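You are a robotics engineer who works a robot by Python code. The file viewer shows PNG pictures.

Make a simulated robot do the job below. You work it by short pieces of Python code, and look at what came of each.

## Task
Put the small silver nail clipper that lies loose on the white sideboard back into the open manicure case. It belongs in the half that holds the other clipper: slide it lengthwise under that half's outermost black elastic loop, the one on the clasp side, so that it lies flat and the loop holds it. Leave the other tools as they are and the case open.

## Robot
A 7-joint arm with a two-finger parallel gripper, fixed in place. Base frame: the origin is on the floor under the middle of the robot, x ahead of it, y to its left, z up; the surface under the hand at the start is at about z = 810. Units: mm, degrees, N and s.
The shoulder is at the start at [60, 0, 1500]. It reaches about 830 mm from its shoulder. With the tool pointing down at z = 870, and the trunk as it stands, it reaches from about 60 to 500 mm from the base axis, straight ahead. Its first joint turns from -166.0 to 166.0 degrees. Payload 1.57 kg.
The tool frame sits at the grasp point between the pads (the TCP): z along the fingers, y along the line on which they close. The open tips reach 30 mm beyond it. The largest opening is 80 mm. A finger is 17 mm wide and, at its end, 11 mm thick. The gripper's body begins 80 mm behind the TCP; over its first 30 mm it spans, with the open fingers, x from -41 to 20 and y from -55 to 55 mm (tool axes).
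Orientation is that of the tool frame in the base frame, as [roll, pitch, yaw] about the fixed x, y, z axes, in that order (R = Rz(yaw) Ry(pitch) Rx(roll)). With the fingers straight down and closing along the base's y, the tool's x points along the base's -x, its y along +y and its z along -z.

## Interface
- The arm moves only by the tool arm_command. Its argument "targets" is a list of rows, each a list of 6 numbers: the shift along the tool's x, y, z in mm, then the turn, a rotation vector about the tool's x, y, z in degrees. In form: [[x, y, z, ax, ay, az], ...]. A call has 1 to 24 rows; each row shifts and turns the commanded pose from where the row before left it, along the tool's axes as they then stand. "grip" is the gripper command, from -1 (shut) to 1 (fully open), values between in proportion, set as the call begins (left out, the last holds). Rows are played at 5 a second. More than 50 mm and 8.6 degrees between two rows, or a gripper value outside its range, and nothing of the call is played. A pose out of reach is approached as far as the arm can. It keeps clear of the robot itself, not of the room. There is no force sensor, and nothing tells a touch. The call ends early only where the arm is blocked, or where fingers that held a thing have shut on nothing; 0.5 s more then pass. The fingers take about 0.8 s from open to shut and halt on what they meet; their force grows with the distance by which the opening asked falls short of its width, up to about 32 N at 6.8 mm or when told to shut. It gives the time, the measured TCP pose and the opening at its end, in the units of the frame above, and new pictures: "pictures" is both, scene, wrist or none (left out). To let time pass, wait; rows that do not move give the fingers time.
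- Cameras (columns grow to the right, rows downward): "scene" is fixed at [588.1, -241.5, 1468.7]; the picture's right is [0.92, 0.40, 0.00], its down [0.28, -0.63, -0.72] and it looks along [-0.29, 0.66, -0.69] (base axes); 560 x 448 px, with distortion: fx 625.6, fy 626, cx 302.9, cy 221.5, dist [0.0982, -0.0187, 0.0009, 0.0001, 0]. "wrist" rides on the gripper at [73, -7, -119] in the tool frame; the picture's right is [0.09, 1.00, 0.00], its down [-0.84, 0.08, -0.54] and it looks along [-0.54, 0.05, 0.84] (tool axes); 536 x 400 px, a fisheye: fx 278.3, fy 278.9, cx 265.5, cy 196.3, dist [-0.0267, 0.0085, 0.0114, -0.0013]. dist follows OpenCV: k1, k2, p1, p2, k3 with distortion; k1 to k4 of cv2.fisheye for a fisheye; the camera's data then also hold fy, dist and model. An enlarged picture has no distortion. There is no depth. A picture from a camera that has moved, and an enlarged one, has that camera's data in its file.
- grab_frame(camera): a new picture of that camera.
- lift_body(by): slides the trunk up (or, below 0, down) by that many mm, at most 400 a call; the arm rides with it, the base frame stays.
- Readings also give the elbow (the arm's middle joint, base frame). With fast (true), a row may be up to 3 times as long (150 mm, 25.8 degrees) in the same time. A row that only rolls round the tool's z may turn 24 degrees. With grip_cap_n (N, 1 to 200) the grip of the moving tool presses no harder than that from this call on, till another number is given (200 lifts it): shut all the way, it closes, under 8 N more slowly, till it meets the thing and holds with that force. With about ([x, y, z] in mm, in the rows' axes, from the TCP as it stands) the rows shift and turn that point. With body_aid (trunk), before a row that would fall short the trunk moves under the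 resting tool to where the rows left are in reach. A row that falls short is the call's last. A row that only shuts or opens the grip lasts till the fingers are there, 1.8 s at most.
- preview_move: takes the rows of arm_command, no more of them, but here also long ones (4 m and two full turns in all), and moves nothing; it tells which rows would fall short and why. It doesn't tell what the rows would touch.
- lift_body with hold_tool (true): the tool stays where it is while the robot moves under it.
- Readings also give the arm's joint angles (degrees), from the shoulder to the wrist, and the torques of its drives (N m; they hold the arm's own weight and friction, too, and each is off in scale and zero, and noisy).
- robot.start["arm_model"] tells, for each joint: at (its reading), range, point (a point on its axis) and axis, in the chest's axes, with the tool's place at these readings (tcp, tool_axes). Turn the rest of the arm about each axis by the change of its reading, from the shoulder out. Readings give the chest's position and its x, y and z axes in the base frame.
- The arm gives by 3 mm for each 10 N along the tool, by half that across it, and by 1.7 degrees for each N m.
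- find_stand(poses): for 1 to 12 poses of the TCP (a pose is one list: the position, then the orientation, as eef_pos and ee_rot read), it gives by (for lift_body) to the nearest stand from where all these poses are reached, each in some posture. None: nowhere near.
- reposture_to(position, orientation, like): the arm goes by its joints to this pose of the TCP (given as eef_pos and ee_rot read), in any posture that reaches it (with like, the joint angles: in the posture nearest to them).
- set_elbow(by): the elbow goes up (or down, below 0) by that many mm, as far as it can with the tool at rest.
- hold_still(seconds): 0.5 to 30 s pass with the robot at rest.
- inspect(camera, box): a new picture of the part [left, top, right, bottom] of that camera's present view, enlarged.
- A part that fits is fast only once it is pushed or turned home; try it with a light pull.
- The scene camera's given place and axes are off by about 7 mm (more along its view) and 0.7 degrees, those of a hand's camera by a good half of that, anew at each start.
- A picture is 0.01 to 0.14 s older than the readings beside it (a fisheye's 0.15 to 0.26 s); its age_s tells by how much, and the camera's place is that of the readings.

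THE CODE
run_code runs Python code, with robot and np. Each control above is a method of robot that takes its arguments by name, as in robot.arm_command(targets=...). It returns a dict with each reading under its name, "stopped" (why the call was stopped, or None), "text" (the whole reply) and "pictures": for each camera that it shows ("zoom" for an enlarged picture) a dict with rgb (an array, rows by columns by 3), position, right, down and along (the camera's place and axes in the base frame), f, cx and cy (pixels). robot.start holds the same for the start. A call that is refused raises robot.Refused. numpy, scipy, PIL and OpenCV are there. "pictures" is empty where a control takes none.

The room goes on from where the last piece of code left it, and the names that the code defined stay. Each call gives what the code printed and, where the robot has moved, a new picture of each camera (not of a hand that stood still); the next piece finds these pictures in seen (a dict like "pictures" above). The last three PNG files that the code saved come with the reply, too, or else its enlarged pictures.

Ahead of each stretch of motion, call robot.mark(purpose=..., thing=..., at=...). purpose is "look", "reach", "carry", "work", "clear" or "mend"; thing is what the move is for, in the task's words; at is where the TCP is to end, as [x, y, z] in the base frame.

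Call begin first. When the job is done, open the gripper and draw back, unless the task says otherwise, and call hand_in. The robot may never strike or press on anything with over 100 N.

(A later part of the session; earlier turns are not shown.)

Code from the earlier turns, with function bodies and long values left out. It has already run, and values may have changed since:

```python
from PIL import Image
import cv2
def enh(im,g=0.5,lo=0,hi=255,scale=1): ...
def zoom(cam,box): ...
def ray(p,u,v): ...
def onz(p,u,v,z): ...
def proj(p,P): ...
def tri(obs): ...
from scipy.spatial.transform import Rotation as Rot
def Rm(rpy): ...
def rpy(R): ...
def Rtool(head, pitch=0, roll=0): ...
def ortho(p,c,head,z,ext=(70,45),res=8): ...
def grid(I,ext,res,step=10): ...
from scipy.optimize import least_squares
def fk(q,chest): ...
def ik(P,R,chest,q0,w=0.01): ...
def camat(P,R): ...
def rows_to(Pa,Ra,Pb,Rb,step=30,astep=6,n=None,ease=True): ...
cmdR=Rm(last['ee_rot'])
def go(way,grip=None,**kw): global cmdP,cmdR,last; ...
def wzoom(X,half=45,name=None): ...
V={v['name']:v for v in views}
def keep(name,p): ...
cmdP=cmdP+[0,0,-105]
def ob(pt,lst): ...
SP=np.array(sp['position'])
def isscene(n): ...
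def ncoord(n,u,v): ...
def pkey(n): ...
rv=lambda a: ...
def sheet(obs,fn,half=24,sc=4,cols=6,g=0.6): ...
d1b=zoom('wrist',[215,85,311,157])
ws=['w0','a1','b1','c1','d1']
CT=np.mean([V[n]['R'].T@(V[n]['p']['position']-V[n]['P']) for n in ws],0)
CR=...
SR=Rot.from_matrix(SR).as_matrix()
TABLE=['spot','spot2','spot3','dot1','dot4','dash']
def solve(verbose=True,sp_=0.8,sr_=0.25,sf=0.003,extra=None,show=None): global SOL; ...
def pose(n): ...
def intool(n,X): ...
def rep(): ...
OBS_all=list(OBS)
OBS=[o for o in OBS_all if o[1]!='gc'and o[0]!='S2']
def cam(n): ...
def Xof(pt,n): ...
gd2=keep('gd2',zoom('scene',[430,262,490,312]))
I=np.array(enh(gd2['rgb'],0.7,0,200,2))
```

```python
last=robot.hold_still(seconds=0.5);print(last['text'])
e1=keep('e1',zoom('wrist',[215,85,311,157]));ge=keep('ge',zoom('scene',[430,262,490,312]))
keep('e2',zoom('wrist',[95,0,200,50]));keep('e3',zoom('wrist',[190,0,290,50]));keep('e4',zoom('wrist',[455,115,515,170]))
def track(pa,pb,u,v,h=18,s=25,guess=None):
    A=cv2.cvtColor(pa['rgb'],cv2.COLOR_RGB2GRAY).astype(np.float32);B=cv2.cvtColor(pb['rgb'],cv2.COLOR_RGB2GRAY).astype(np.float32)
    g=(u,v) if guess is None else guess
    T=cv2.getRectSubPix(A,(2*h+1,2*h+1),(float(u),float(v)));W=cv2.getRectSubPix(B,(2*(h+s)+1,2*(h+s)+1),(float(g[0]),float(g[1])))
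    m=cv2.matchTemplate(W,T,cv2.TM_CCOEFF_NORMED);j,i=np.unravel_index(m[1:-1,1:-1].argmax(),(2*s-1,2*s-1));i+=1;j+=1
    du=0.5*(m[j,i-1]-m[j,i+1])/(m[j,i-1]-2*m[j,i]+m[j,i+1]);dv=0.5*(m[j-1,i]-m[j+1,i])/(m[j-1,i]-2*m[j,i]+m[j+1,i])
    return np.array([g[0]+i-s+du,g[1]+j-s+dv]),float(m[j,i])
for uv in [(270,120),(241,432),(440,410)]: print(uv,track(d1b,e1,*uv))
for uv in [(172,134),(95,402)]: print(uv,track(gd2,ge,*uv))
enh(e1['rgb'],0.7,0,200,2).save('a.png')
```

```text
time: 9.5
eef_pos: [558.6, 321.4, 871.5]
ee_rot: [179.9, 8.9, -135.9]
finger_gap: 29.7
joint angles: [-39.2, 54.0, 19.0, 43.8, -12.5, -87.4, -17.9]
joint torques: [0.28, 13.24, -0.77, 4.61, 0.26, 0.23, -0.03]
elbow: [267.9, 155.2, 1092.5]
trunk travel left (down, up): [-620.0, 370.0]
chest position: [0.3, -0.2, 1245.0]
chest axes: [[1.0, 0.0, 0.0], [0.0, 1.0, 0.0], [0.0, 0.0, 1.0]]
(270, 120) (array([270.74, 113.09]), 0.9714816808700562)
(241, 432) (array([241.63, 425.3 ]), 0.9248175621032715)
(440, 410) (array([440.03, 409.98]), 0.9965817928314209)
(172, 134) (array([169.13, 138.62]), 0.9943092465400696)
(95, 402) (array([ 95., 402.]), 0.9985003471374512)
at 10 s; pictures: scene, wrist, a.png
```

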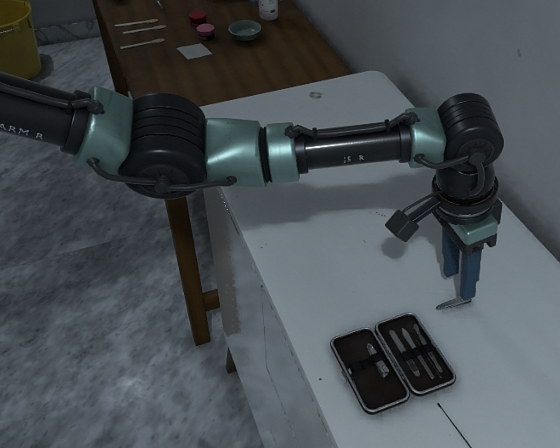

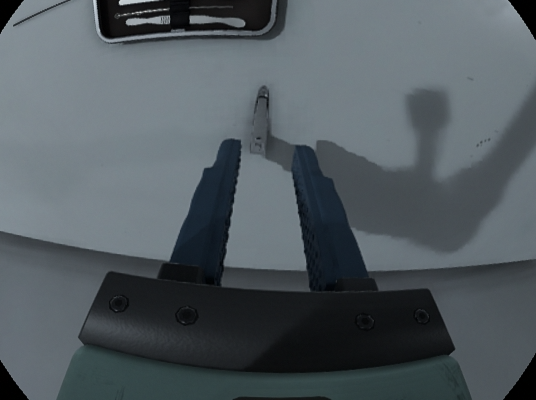

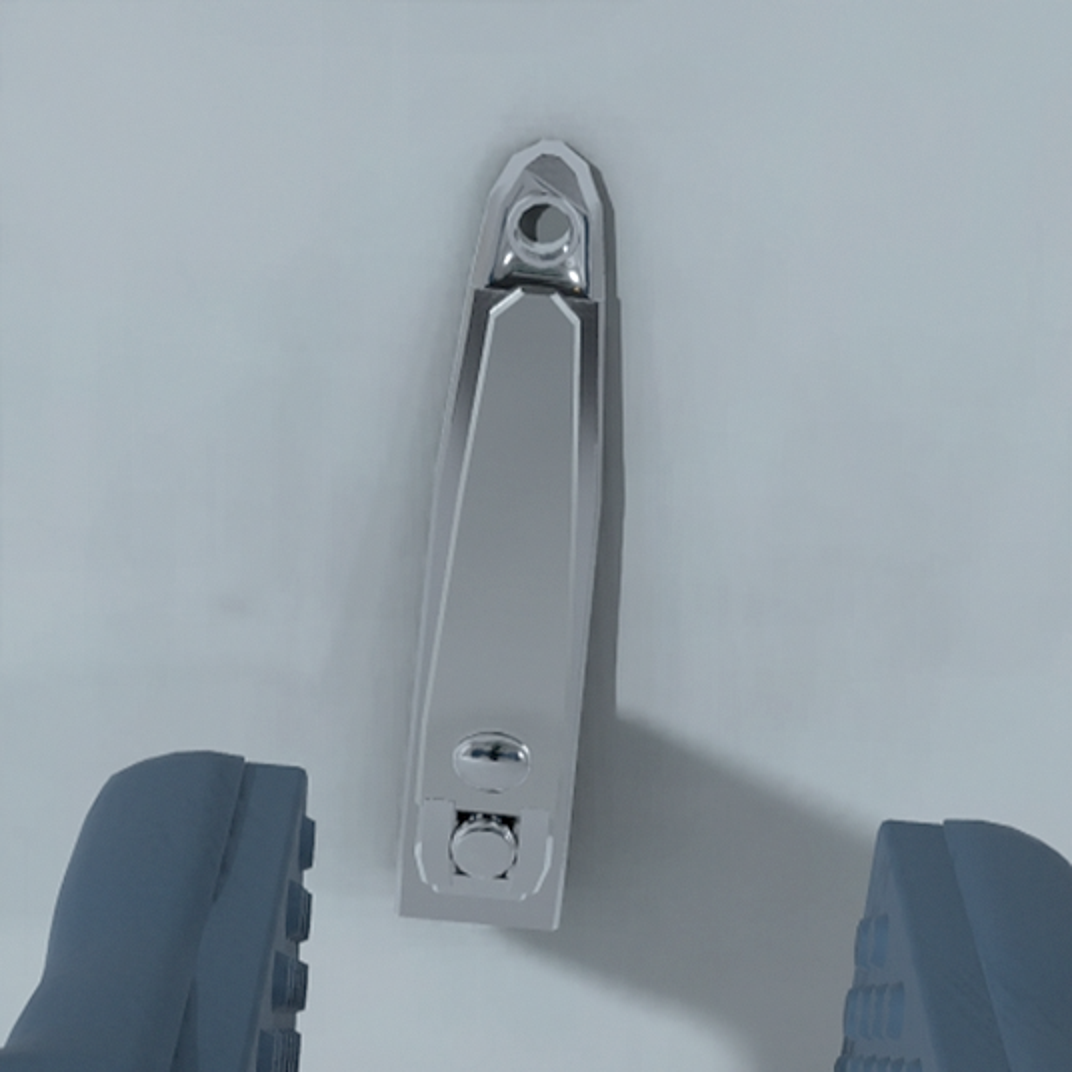

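```python
OBS=[o for o in OBS if not (o[1]=='gd' and o[0][0] in 'TS') and o[0][0]!='S']
def transfer(na,nb,pts=None,h=14,s=25):
    for o in list(OBS):
        if o[1]==na and (pts is None or o[0] in pts):
            pa,pb=V[na]['p'],V[nb]['p'];g=((o[2]-pa['cx'])/pa['f']*pb['f']+pb['cx'],(o[3]-pa['cy'])/pa['f']*pb['f']+pb['cy'])
            uv,sc=track(pa,pb,o[2],o[3],h,s,g);print(o[0],nb,uv,round(sc,2))
            if sc>0.75:OBS.append((o[0],nb,uv[0],uv[1]))
transfer('d1','e1');transfer('d2','e2');transfer('d3','e3');transfer('d4','e4',s=10)
ob('T+f',[('ge',343-5.8,271+9.2)]);ob('T+b',[('ge',541-5.8,191+9.2)])
solve(sp_=1.0,sr_=0.3)
print([intool('e1',SOL['X'][k]) for k in('hole','pin')],pose('e1')[0][2]-SOL['zt'])
X=SOL['X'];d=X['sprF']-X['sprN'];print(np.degrees(np.arctan2(d[1],d[0])));d=X['hole']-X['pin'];print(np.degrees(np.arctan2(d[1],d[0]))%360)
LC=(481.,171.);HC=135.6
ims=[np.array(grid(enh(ortho(cam(n),LC,HC,814.5,(30,22),18),0.5,0,110),(30,22),18,5)) for n in('z4','a3','b3')]
for i,f in zip(ims,'abc'):Image.fromarray(i).save(f+'.png')
```

```text
hole e1 [271.86 113.99] 0.98
pin e1 [241.58 425.66] 0.92
bump e1 [245.53 379.89] 0.96
hcL e1 [200.18 457.36] 0.99
hcR e1 [278.27 466.14] 0.95
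spot3 e1 [115.63 302.73] 0.92
T+f e1 [441.41 410.16] 1.0
T-f e1 [152.57 383.6 ] 1.0
ball e2 [153.19 218.77] 0.98
etip e3 [238.99 164.94] 0.99
dot1 e4 [168.77 308.65] 0.99
dot4 e4 [263.69 268.6 ] 0.99
cost 31.895933737464766 wrist [-6.97 -0.06  1.03 -0.24  0.01 -0.19] [0.59 0.47 0.69 0.17 0.15 0.08] 
scene [ 2.05  1.46 -0.9  -0.31  0.06 -0.1 ] [2.49 2.37 2.67 0.16 0.16 0.11] 
fin [ 8.17 -8.04 29.98  0.88 -0.02] [0.25 0.25 0.49 0.08 0.2 ] [  67.53   -7.3  -118.1 ] f% [-0.08  0.03] zt 811.3722139351087 0.9196389886813473
[263.1 362.3 959.2] [ 0.82 -0.07 -0.58 -0.04 -0.04 -0.05]
[ 264.9  362.7 1096.1] [-0.81  0.08  1.19 -0.05 -0.1   0.19]
[350.5 349.2 963.1] [-1.11  0.27  0.11  0.04  0.   -0.01]
[446.4 338.2 971.6] [ 0.64 -0.64 -0.72 -0.07  0.13  0.21]
[558.6 321.4 871.5] [ 1.57  0.39  1.36  0.12 -0.07  0.08]
[558.8 321.5 978.1] [-1.45 -0.13 -1.    0.02  0.32 -0.61]
[559.6 321.4 872.4] [ 0.29  0.08 -0.34  0.05  0.04  0.07]
ball [575.69 199.56 815.78]
bump [570.55 324.35 817.93]
dash [417.26 378.16 811.38]
dot1 [427.18 441.86 811.37]
dot4 [413.88 443.33 811.37]
etip [524.48 249.49 815.46]
hcL [584.11 330.29 815.37]
hcR [576.64 337.73 815.92]
hole [547.47 302.31 813.42]
obump [509.49 182.5  821.02]
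ohole [485.18 206.31 816.61]
opin [513.88 178.38 821.56]
pin [575.07 328.69 818.88]
spot [446.04 141.73 811.37]
spot2 [569.15 373.28 811.36]
spot3 [578.56 308.17 811.38]
sprF [462.4  170.55 819.61]
sprN [490.83 142.87 819.71]
rms 0.5832074180745701 [('hcL', 'w0', 2.0)]
[array([31.73, -5.25, 55.13]), array([-6.83, -5.56, 55.73])] 61.48522364913481
135.76825043260018
223.70977248693373
at 10 s; pictures: a.png, b.png, c.png
```

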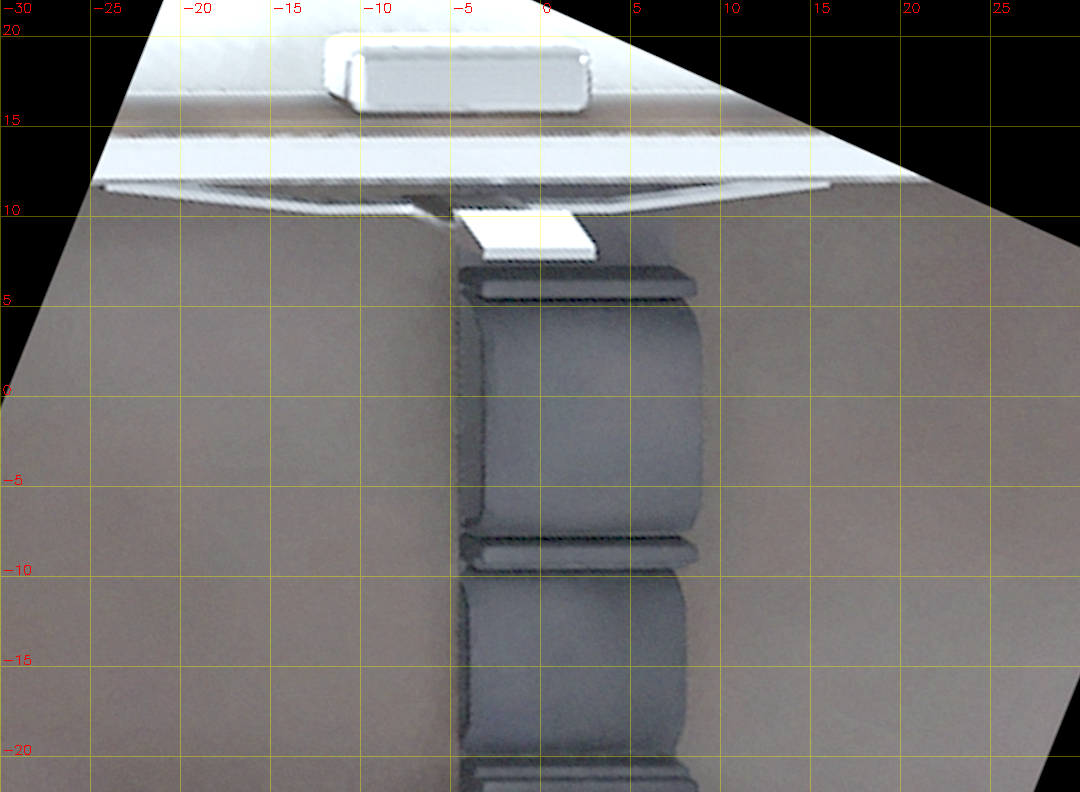

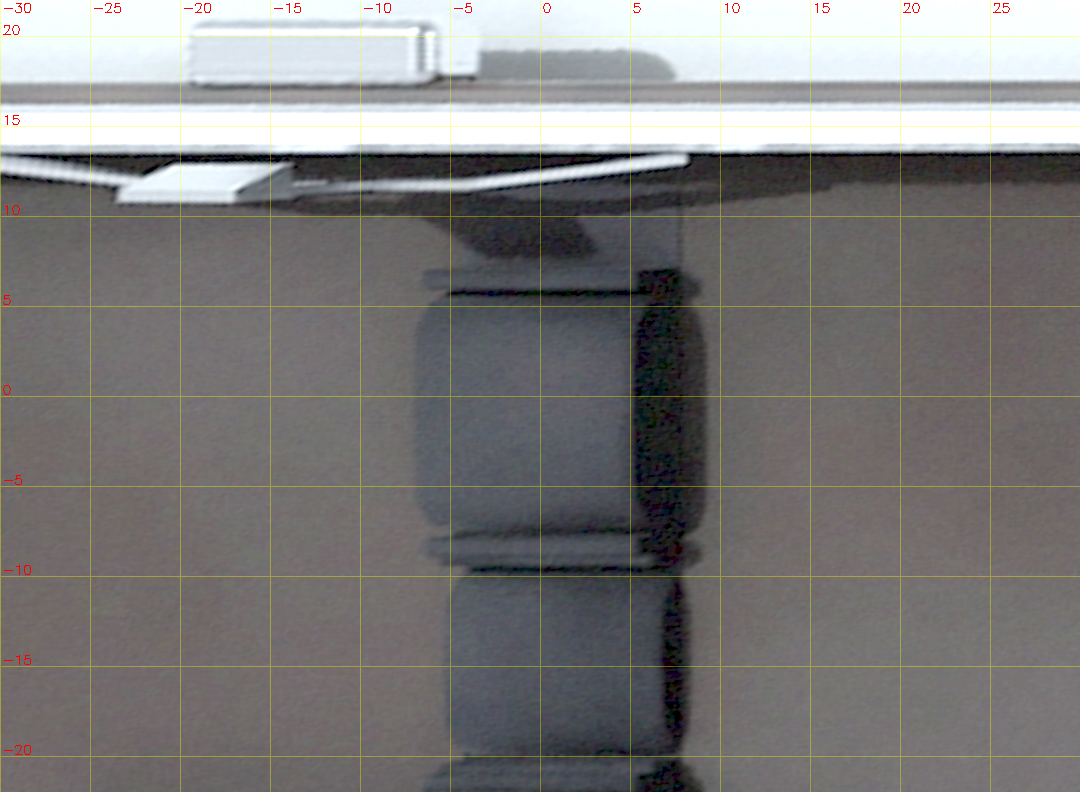

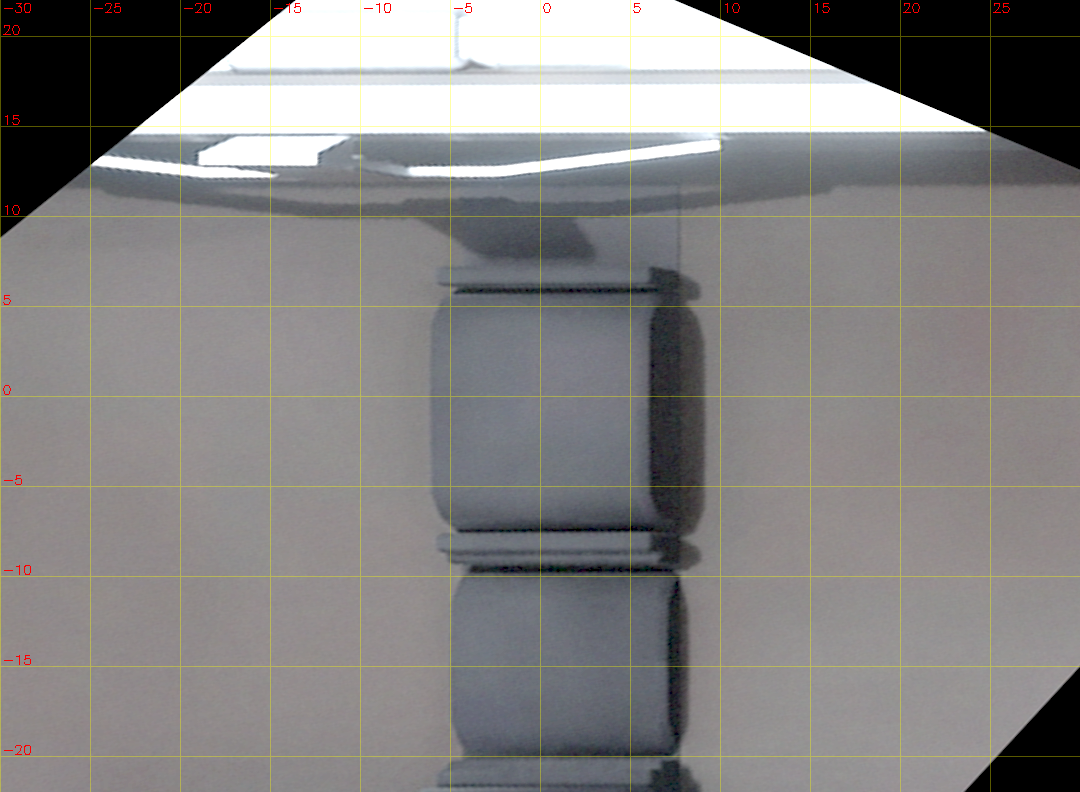

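```python
X=SOL['X'];u=X['hole']-X['pin'];u[2]=0;u/=np.linalg.norm(u)
head=X['pin']-7.5*u
Rg=Rtool(223.8,9)
corner=head+11*u;corner[2]=SOL['zt']+0.9
Pg=corner-Rg@np.array([8.3,0,30.]);print(Pg)
off=cmdP-pose('e1')[0];print(off)
robot.mark(purpose='reach',thing='small silver nail clipper',at=[float(a) for a in Pg])
go([(Pg+off+[0,0,10],Rg,dict(n=3)),(Pg+off,Rg,dict(n=3)),(Pg+off,Rg,dict(n=2))],grip=-0.45)
h1=keep('h1',zoom('wrist',[215,65,311,175]));gh=keep('gh',zoom('scene',[430,275,490,325]))
keep('hfull',robot.grab_frame(camera='wrist')['pictures']['wrist'])
enh(h1['rgb'],0.7,0,200,2).save('a.png');enh(gh['rgb'],0.7,0,200,2).save('b.png')
```

```text
[575.07 328.7  843.2 ]
[-2.17  0.21  0.14]
time: 11.2
eef_pos: [574.4, 327.0, 841.9]
ee_rot: [179.9, 9.0, -135.9]
finger_gap: 21.6
joint angles: [-34.4, 64.6, 17.8, 16.7, -13.8, -71.8, -15.4]
joint torques: [0.17, 13.72, -0.32, 4.74, 0.28, 0.19, -0.03]
elbow: [297.0, 153.1, 1141.6]
joints allow a turn about the tool's z of: [190.0, -160.0]
trunk travel left (down, up): [-620.0, 370.0]
chest position: [0.3, -0.2, 1244.9]
chest axes: [[1.0, 0.0, 0.0], [0.0, 1.0, 0.0], [0.0, 0.0, 1.0]]
stopped None err [ 1.5  -1.91 -1.44] [-0.15  0.   -0.3 ]
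at 11 s; pictures: scene, wrist, a.png, b.png
```

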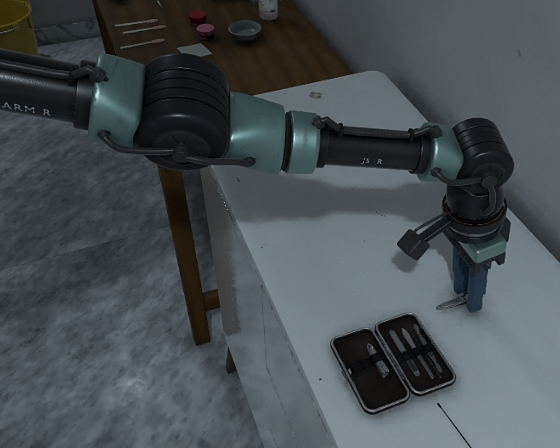

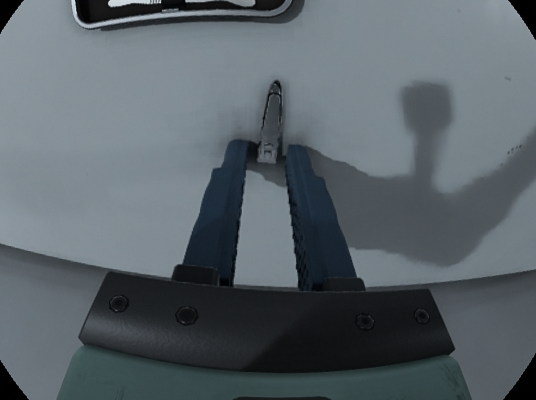

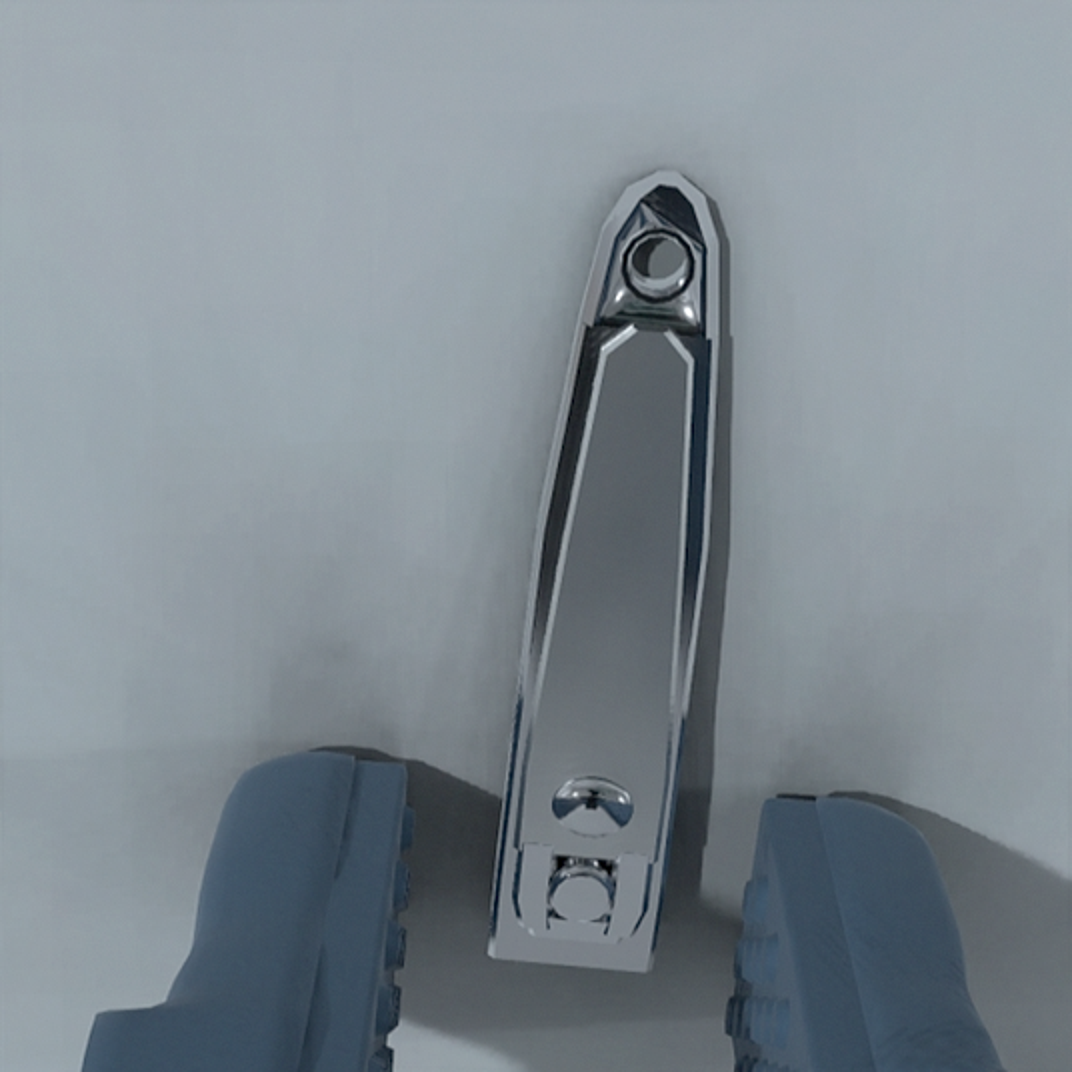

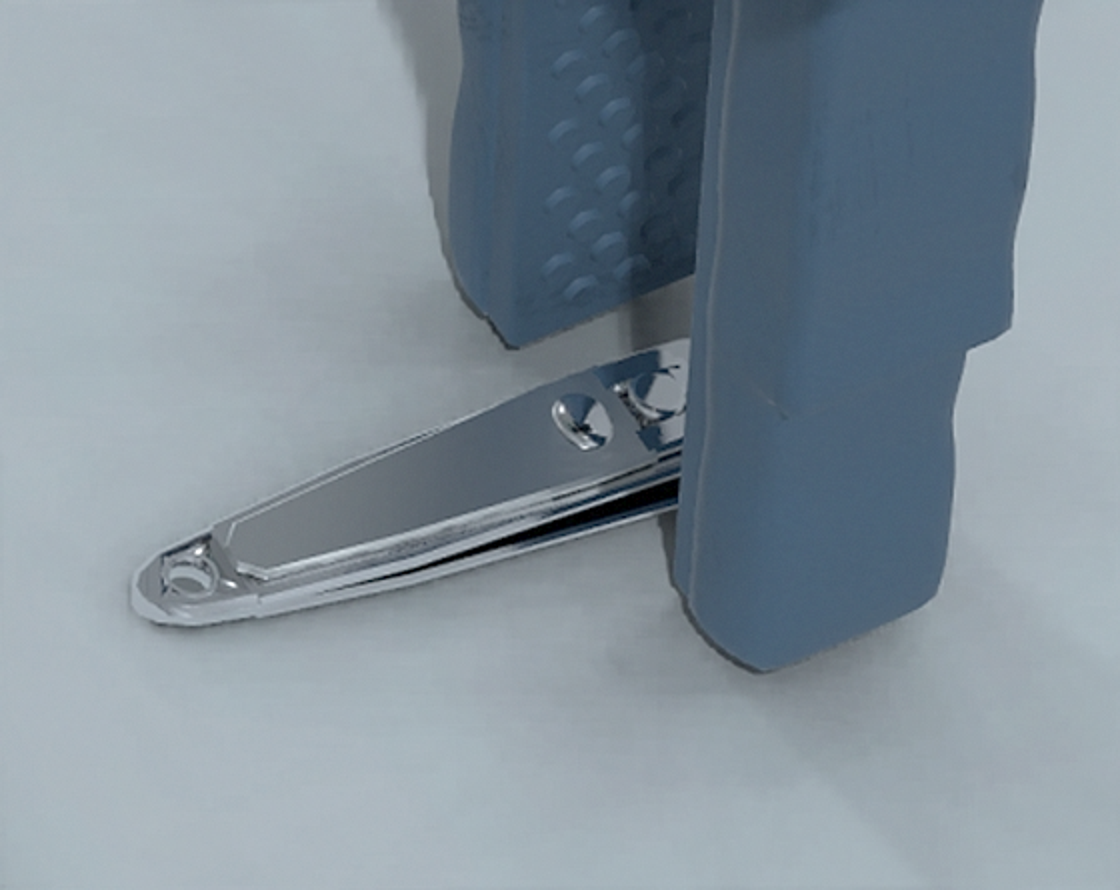

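```python
ob('hole',[('h1',658,265),('gh',190,575)]);ob('pin',[('h1',580,897)]);ob('bump',[('h1',592,806),('gh',582,422)]);ob('hcL',[('h1',488,956)]);ob('hcR',[('h1',652,972)])
ob('T+f',[('h1',765,799),('gh',512,349)]);ob('T-f',[('h1',407,764)])
keep('h2',zoom('wrist',[480,125,530,175]))
robot.mark(purpose='reach',thing='small silver nail clipper',at=[float(a) for a in Pg])
last=robot.arm_command(targets=[[0,0,0,0,0,0]],grip=-1,grip_cap_n=15);print(last['text'])
i1=keep('i1',zoom('wrist',[215,65,311,175]));gi=keep('gi',zoom('scene',[430,275,490,325]))
enh(i1['rgb'],0.7,0,200,2).save('a.png');enh(gi['rgb'],0.7,0,200,2).save('b.png');enh(V['h2']['p']['rgb'],1,40,170,2).save('c.png')
solve(sp_=1.0,sr_=0.3,show=[])
print([intool('h1',SOL['X'][k]) for k in('hole','pin')],Xof('T+f','h1')[2]-SOL['zt'])
```

```text
time: 12.2
eef_pos: [574.3, 327.1, 841.8]
ee_rot: [179.9, 9.0, -135.9]
finger_gap: 10.7
joint angles: [-34.4, 64.5, 17.8, 16.8, -13.7, -71.9, -15.4]
joint torques: [0.25, 14.31, -0.33, 4.66, 0.23, 0.23, -0.03]
elbow: [297.0, 153.1, 1141.6]
joints allow a turn about the tool's z of: [190.0, -160.0]
trunk travel left (down, up): [-620.0, 370.0]
chest position: [0.3, -0.2, 1244.9]
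chest axes: [[1.0, 0.0, 0.0], [0.0, 1.0, 0.0], [0.0, 0.0, 1.0]]
cost 36.59476348762566 wrist [-6.99 -0.06  0.98 -0.23  0.01 -0.19] [0.57 0.46 0.67 0.16 0.14 0.07] 
scene [ 2.19  1.11 -0.84 -0.31  0.05 -0.06] [2.45 2.32 2.62 0.15 0.16 0.1 ] 
fin [ 8.17 -8.05 29.99  0.88 -0.02] [0.25 0.25 0.49 0.07 0.2 ] [  67.51   -7.3  -118.15] f% [-0.07  0.03] zt 811.0787650152961 0.8275041082516144
[263.1 362.3 959.2] [ 0.8  -0.13 -0.64 -0.05 -0.04 -0.05]
[ 264.9  362.7 1096.1] [-0.81  0.08  1.16 -0.06 -0.09  0.17]
[350.5 349.2 963.1] [-1.16  0.23  0.03  0.04  0.02 -0.04]
[446.4 338.2 971.6] [ 0.64 -0.71 -0.84 -0.07  0.14  0.17]
[558.6 321.4 871.5] [ 1.59  0.22  1.11  0.11 -0.04  0.06]
[558.8 321.5 978.1] [-1.41 -0.25 -1.16 -0.    0.34 -0.64]
[559.6 321.4 872.4] [ 0.31 -0.08 -0.59  0.02  0.08  0.04]
[574.4 327.  841.9] [-0.04  0.62  0.96  0.13 -0.07  0.11]
rms 0.6120267400197359 [('pin', 'w0', 1.8), ('hcL', 'w0', 1.9)]
[array([41.27,  0.45, 23.42]), array([ 2.71,  0.07, 24.2 ])] 0.9067968797988897
at 12 s; pictures: scene, wrist, a.png, b.png, c.png
```

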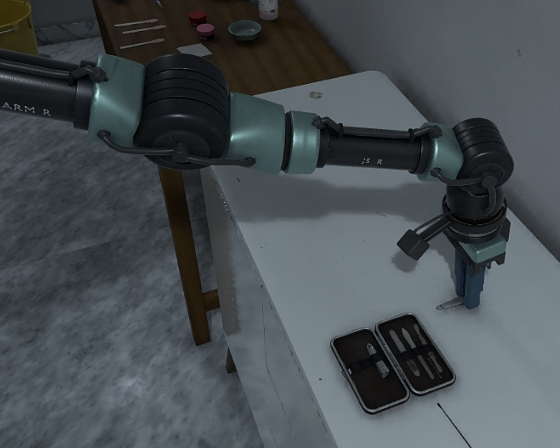

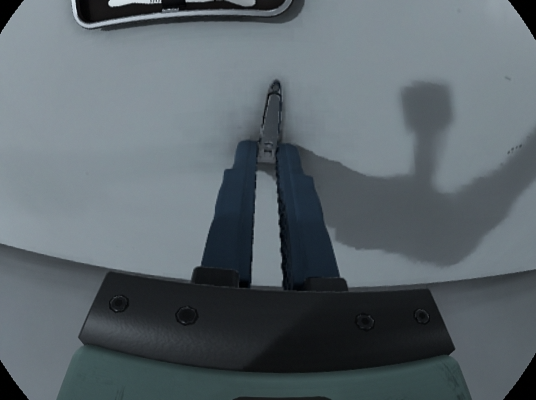

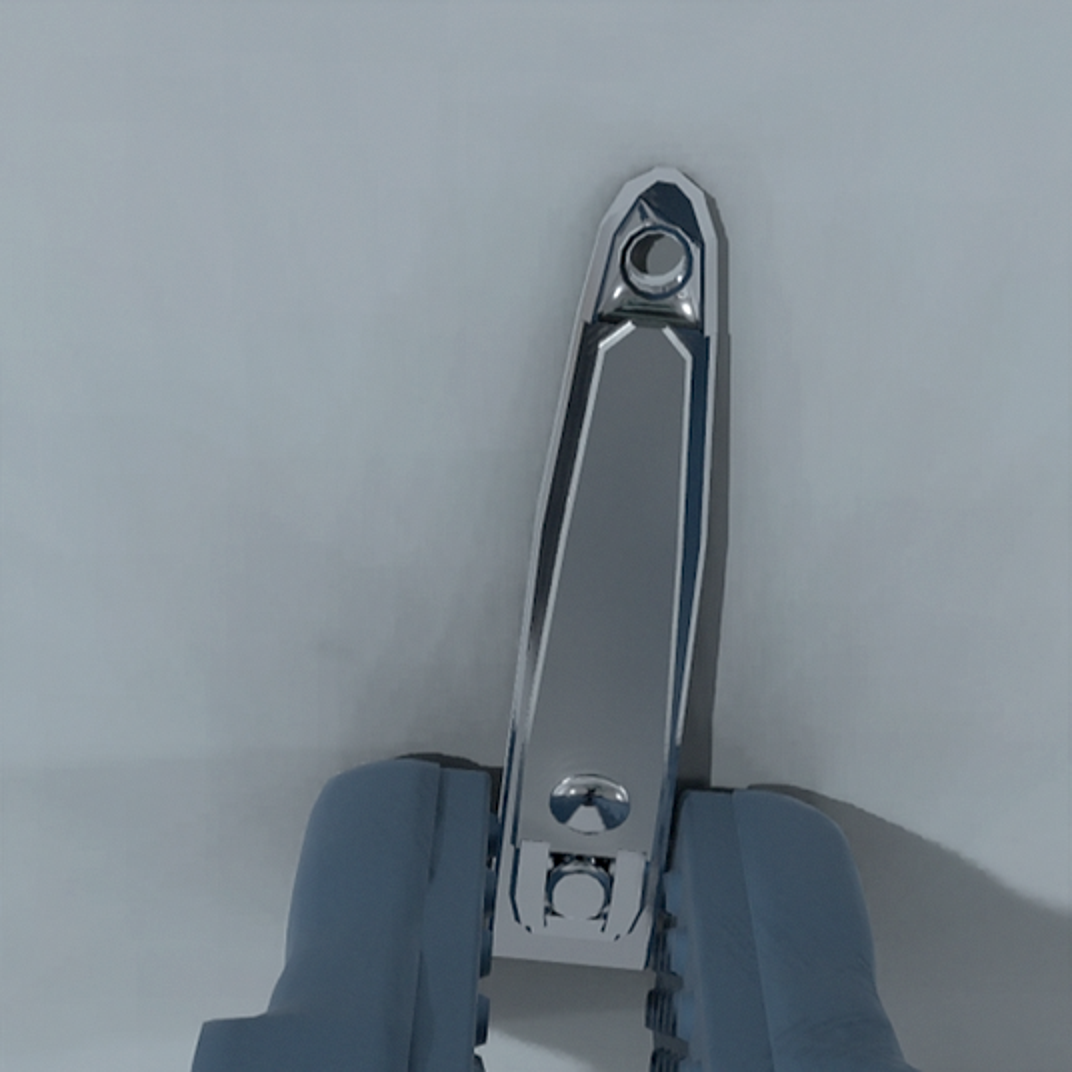

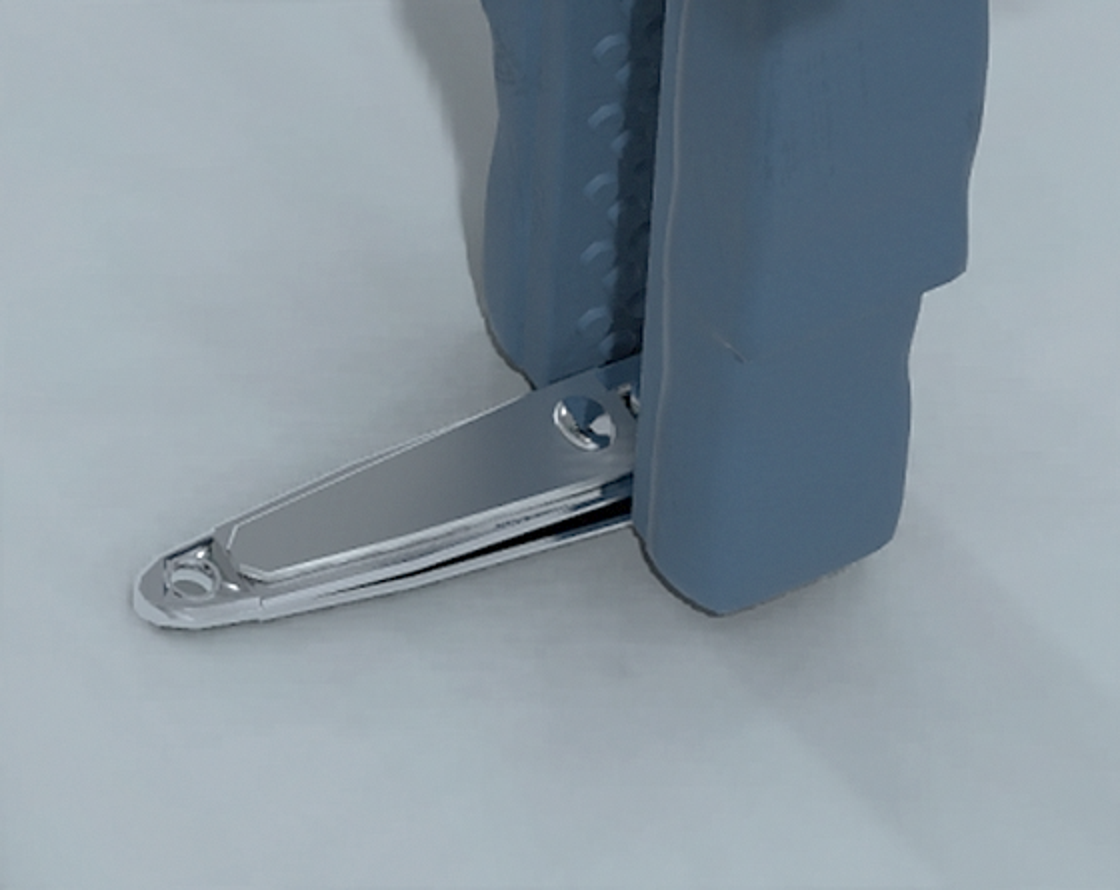

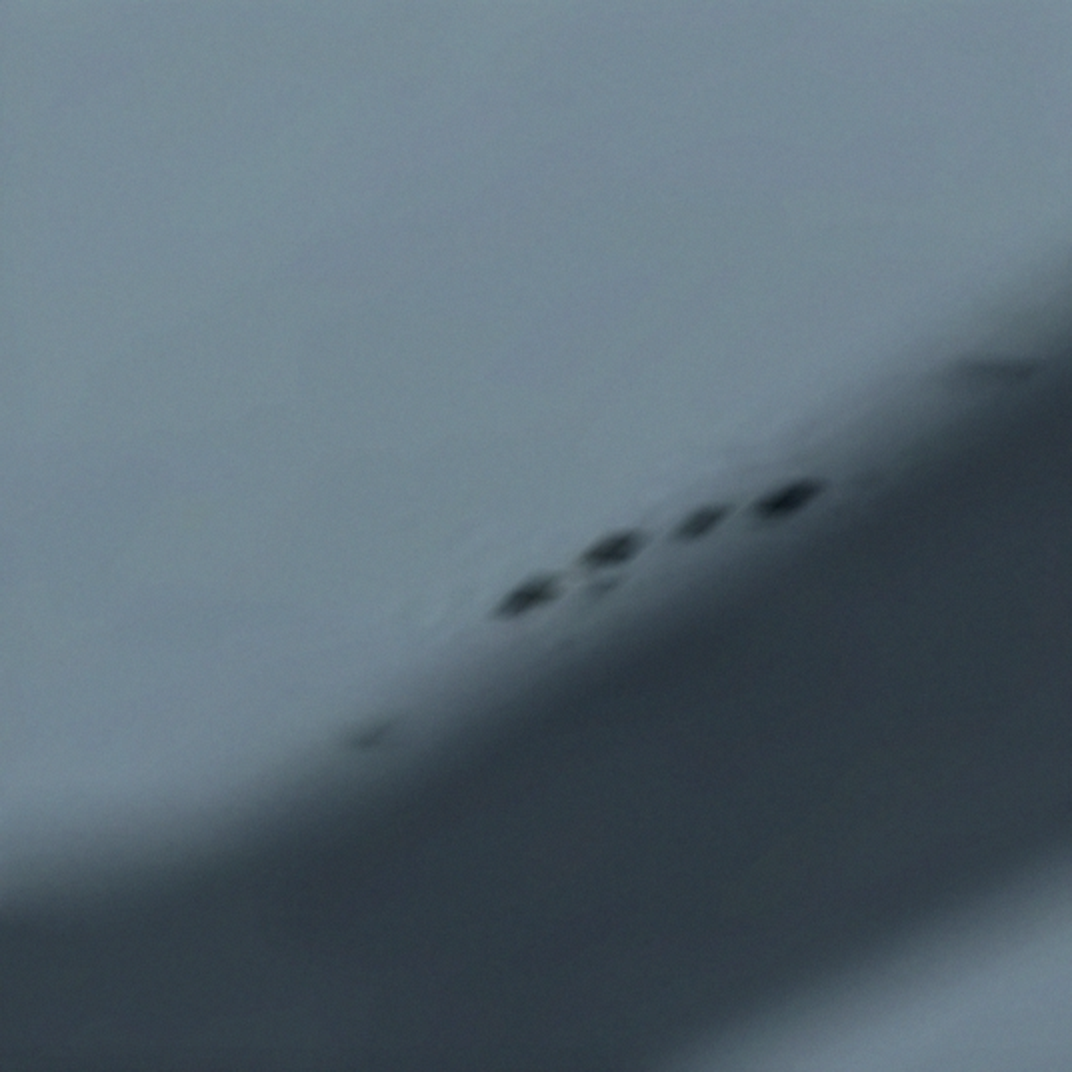

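```python
ob('dot1',[('h2',528,597)]);ob('dot4',[('h2',786,498)])
solve(sp_=1.0,sr_=0.3,verbose=False)
dz=SOL['X']['ohole']-np.array([485.18,206.31,816.61]);print(dz)
HC=135.7;ca=np.array([np.cos(np.radians(HC)),np.sin(np.radians(HC)),0]);cb=np.array([-ca[1],ca[0],0]);RC=np.c_[ca,cb,[0,0,1]]
OC=np.array([481,171,814.5])+1.55*ca-0.85*cb+dz;print(OC)
tocase=lambda X:RC.T@(X-OC)
for k in('ohole','opin','sprF','sprN'):print(k,tocase(SOL['X'][k]))
TAIL=np.array([46.9,0.3,24.6])
def tailpose(x,y,z,yaw,tilt,roll=0):
    R=Rtool(HC+yaw,9+tilt,roll);return OC+RC@np.array([x,y,z])-R@TAIL,R
Ph,Rh=tailpose(-11,-1.2,12,6,7);print(Ph)
Pm=0.25*cmdP+0.75*Ph;Pm[2]=888
way=[(cmdP+[-4,-4,22],cmdR,dict(n=2)),(cmdP+[-18,-30,45],Rtool(212,10),dict(n=2)),(Pm,Rtool(160,14),dict(n=7,ease=False)),(Ph+[3,6,12],Rh,dict(n=3,ease=False)),(Ph,Rh,dict(n=2)),(Ph,Rh,dict(n=2))]
rows=[];P,R=cmdP,cmdR
for w in way: rows+=rows_to(P,R,w[0],w[1],**w[2]);P,R=w[0],w[1]
print(robot.preview_move(targets=rows)['text'])
```

```text
rms 0.6086140624481773 [('pin', 'w0', 1.8), ('hcL', 'w0', 1.9)]
[-0.06 -0.18 -0.27]
[480.42 172.51 814.23]
ohole [ 20.12 -27.34   2.11]
opin [-19.94 -27.39   7.06]
sprF [11.46 14.18  5.12]
sprN [-28.24  14.15   5.22]
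[519.01 141.72 862.8 ]
every row is in reach
at 12 s; pictures: scene, wrist
```

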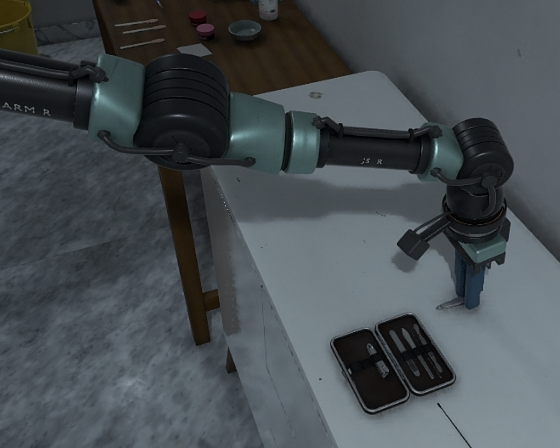

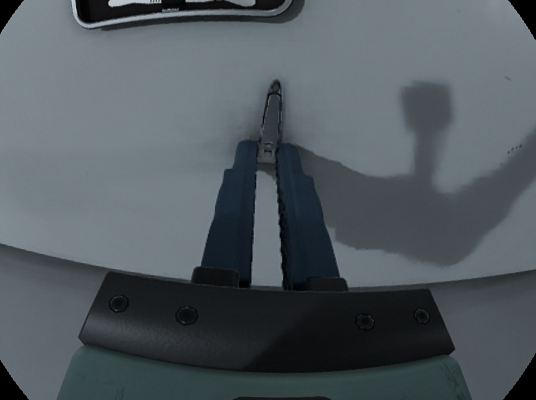

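```python
print(max(np.linalg.norm(r[3:]) for r in rows),max(np.linalg.norm(r[:3]) for r in rows))
robot.mark(purpose='carry',thing='small silver nail clipper',at=[float(a) for a in tailpose(-8,-0.9,0,6,7)[0]])
go(way)
j1=keep('j1',zoom('wrist',[215,65,311,175]));j2=wzoom(OC,45,'j2');j3=keep('j3',zoom('wrist',[200,20,380,200]))
gj=keep('gj',zoom('scene',[325,325,415,415]))
enh(j3['rgb'],0.5,0,200,2).save('a.png');enh(j2['rgb'],0.5,0,200,2).save('b.png');enh(gj['rgb'],0.5,0,160,2).save('c.png')
print(track(i1,j1,328,130),track(i1,j1,289,447))
```

```text
7.448991560842254 18.714967272212903
time: 15.9
eef_pos: [520.9, 140.2, 860.4]
ee_rot: [-179.6, 16.0, 142.2]
finger_gap: 10.6
joint angles: [-47.0, 30.0, 33.3, 85.7, -29.5, -100.1, 45.8]
joint torques: [0.27, 9.93, -1.47, 4.52, 0.07, 0.23, -0.05]
elbow: [188.7, 114.6, 999.2]
joints allow a turn about the tool's z of: [140.0, -230.0]
trunk travel left (down, up): [-620.0, 370.0]
chest position: [0.3, -0.2, 1245.2]
chest axes: [[1.0, 0.0, 0.0], [0.0, 1.0, 0.0], [0.0, 0.0, 1.0]]
stopped None err [ 1.89 -1.52 -2.4 ] [ 0.26 -0.   -0.48]
(array([325.7 , 131.01]), 0.3950825333595276) (array([288.8 , 447.77]), 0.7444670796394348)
at 16 s; pictures: scene, wrist, a.png, b.png, c.png
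```

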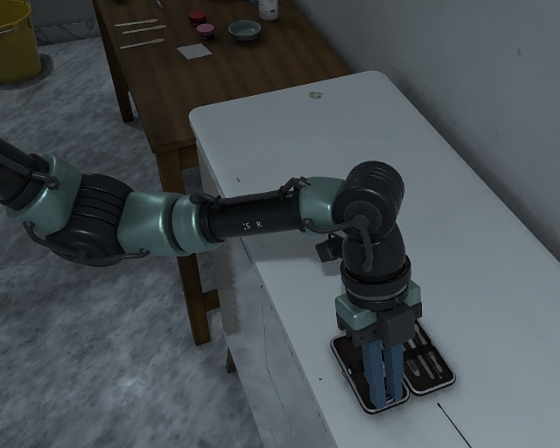

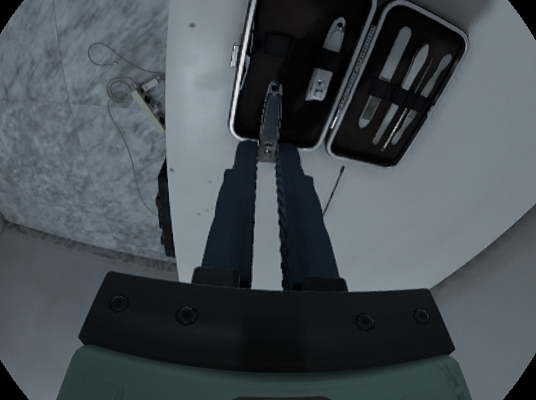

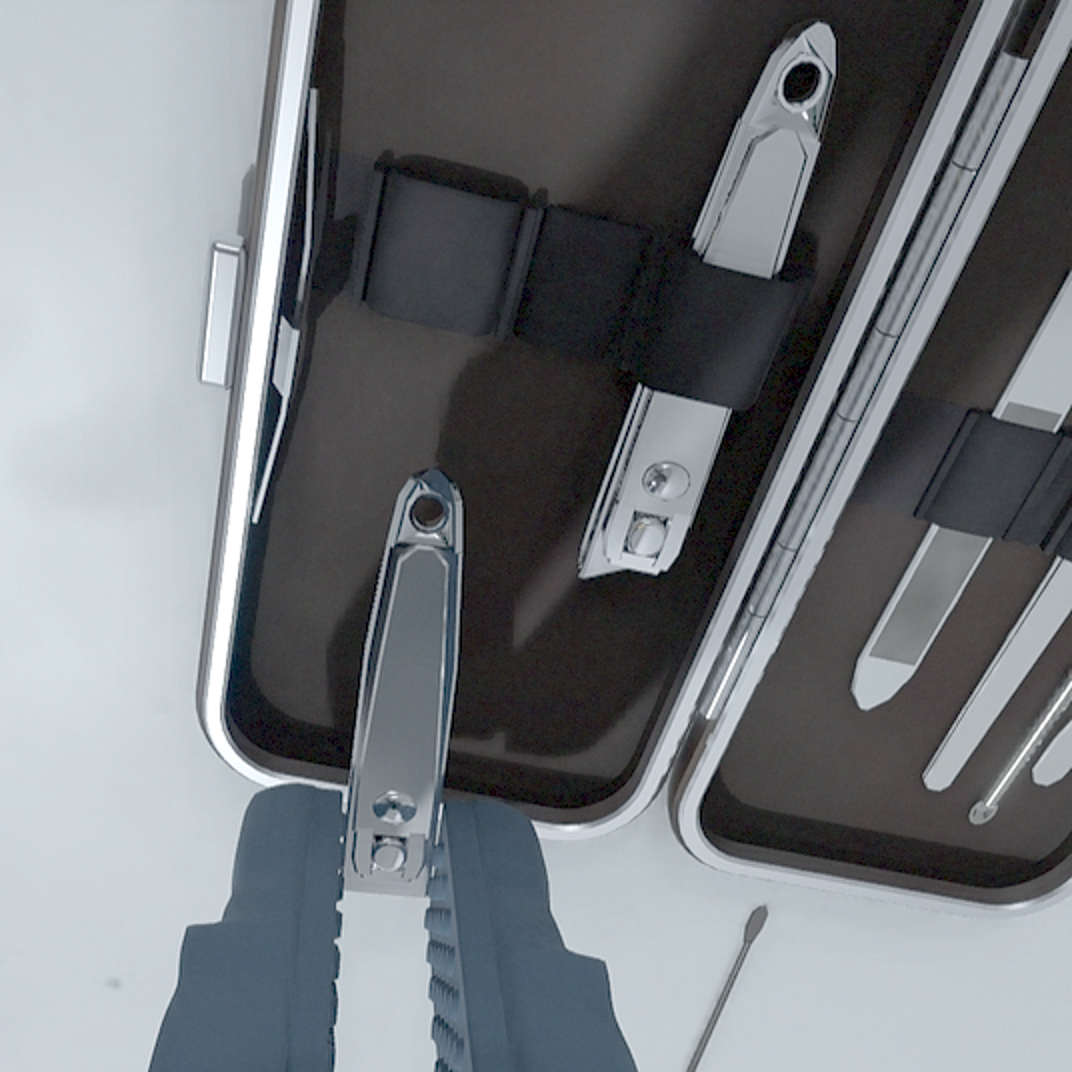

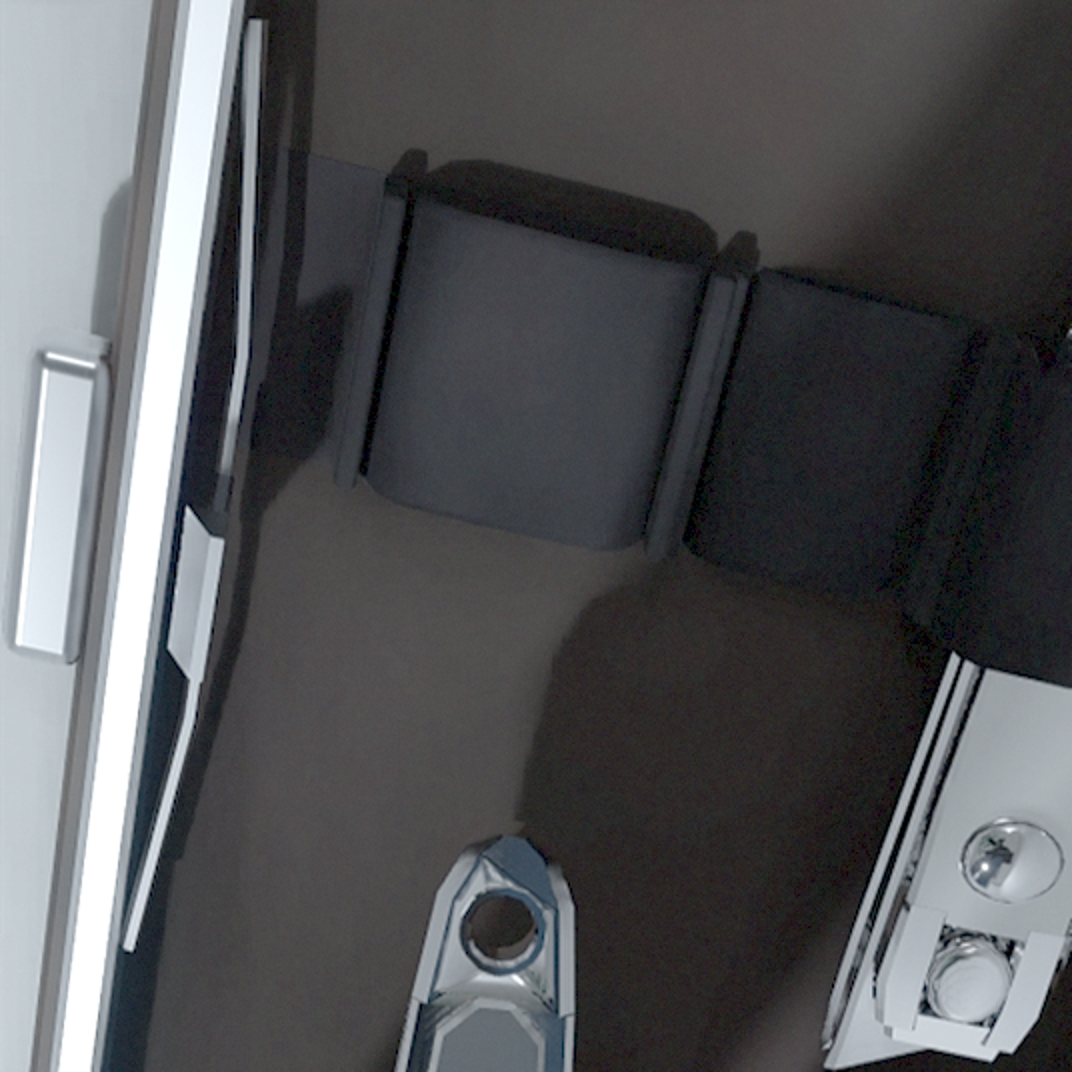

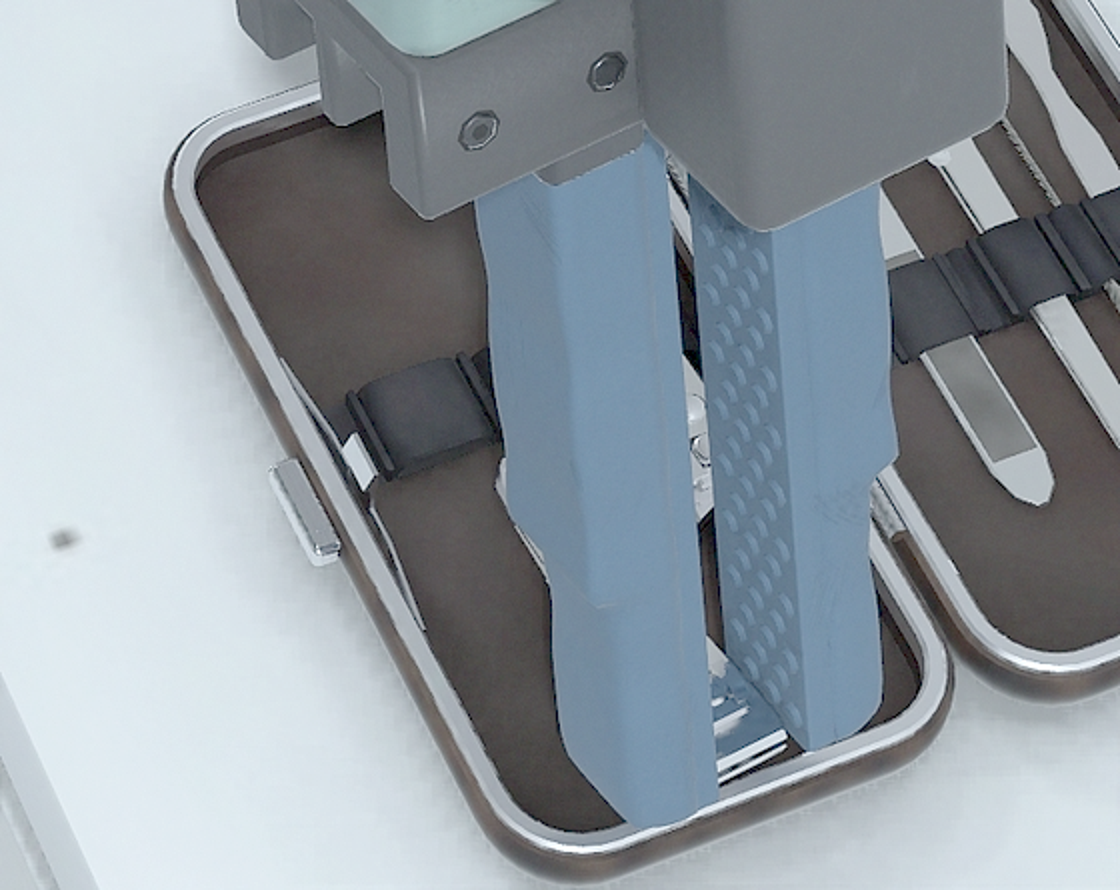

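```python
ob('ohole',[('j3',801,81)]);ob('obump',[('j3',666,481),('j2',1012,860)]);ob('opin',[('j3',647,539),('j2',968,985)])
ob('sprF',[('j3',313,89),('j2',257,20)]);ob('sprN',[('j3',254,523),('j2',129,950)]);ob('ball',[('j3',981,812)])
ob('T+b',[('gj',808,752)])
j4=wzoom(SOL['X']['spot'],25,'j4');j5=wzoom(SOL['X']['etip'],25,'j5')
gj2=keep('gj2',zoom('scene',[355,355,420,412]))
solve(sp_=1.0,sr_=0.3,show=[])
def overlay(n,pts,g=0.5,hi=200,sc=2,lines=()):
    I=np.array(enh(V[n]['p']['rgb'],g,0,hi,sc));c=cam(n)
    f=lambda X:tuple(int(round(a*sc+(sc-1)/2)) for a in proj(c,X))
    for X in pts:
        if isinstance(X,str):X=Xof(X,n)
        cv2.drawMarker(I,f(X),(255,0,0),cv2.MARKER_CROSS,10,1)
    for l in lines:
        for A,B in zip(l[:-1],l[1:]):cv2.line(I,f(A),f(B),(0,255,0),1,cv2.LINE_AA)
    return I
tw=lambda n,x:pose(n)[0]+pose(n)[1]@np.array(x)
Image.fromarray(np.vstack([np.hstack([overlay('j4',['spot'],sc=1),overlay('j5',['etip'],sc=1)]),np.hstack([np.array(enh(i1['rgb'],0.5,0,200)),np.array(enh(j1['rgb'],0.5,0,200))])])).save('a.png')
Image.fromarray(overlay('gj2',['T+b','T-b',tw('gj2',TAIL)])).save('b.png')
enh(j1['rgb'],0.5,0,200,2).save('c.png')
print(tocase(tw('j1',TAIL)),tocase(SOL['X']['ohole']))
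```

```text
Traceback (most recent call last):
  File "code25", line 7, in <module>
    solve(sp_=1.0,sr_=0.3,show=[])
    ~~~~~^^^^^^^^^^^^^^^^^^^^^^^^^
  File "code16", line 24, in solve
    fr=np.array([t and o[0][2]=='f' for o,t in zip(OBS,isT)]);sg=np.array([1 if o[0][1]=='+' else -1 for o in OBS]);gp=np.array([V[o[1]]['gap'] for o in OBS])
                                                                                                                                 ~~~~~~~^^^^^^^
KeyError: 'gap'
at 16 s; pictures: 101_zoom.png, 103_zoom.png, 104_zoom.png
```

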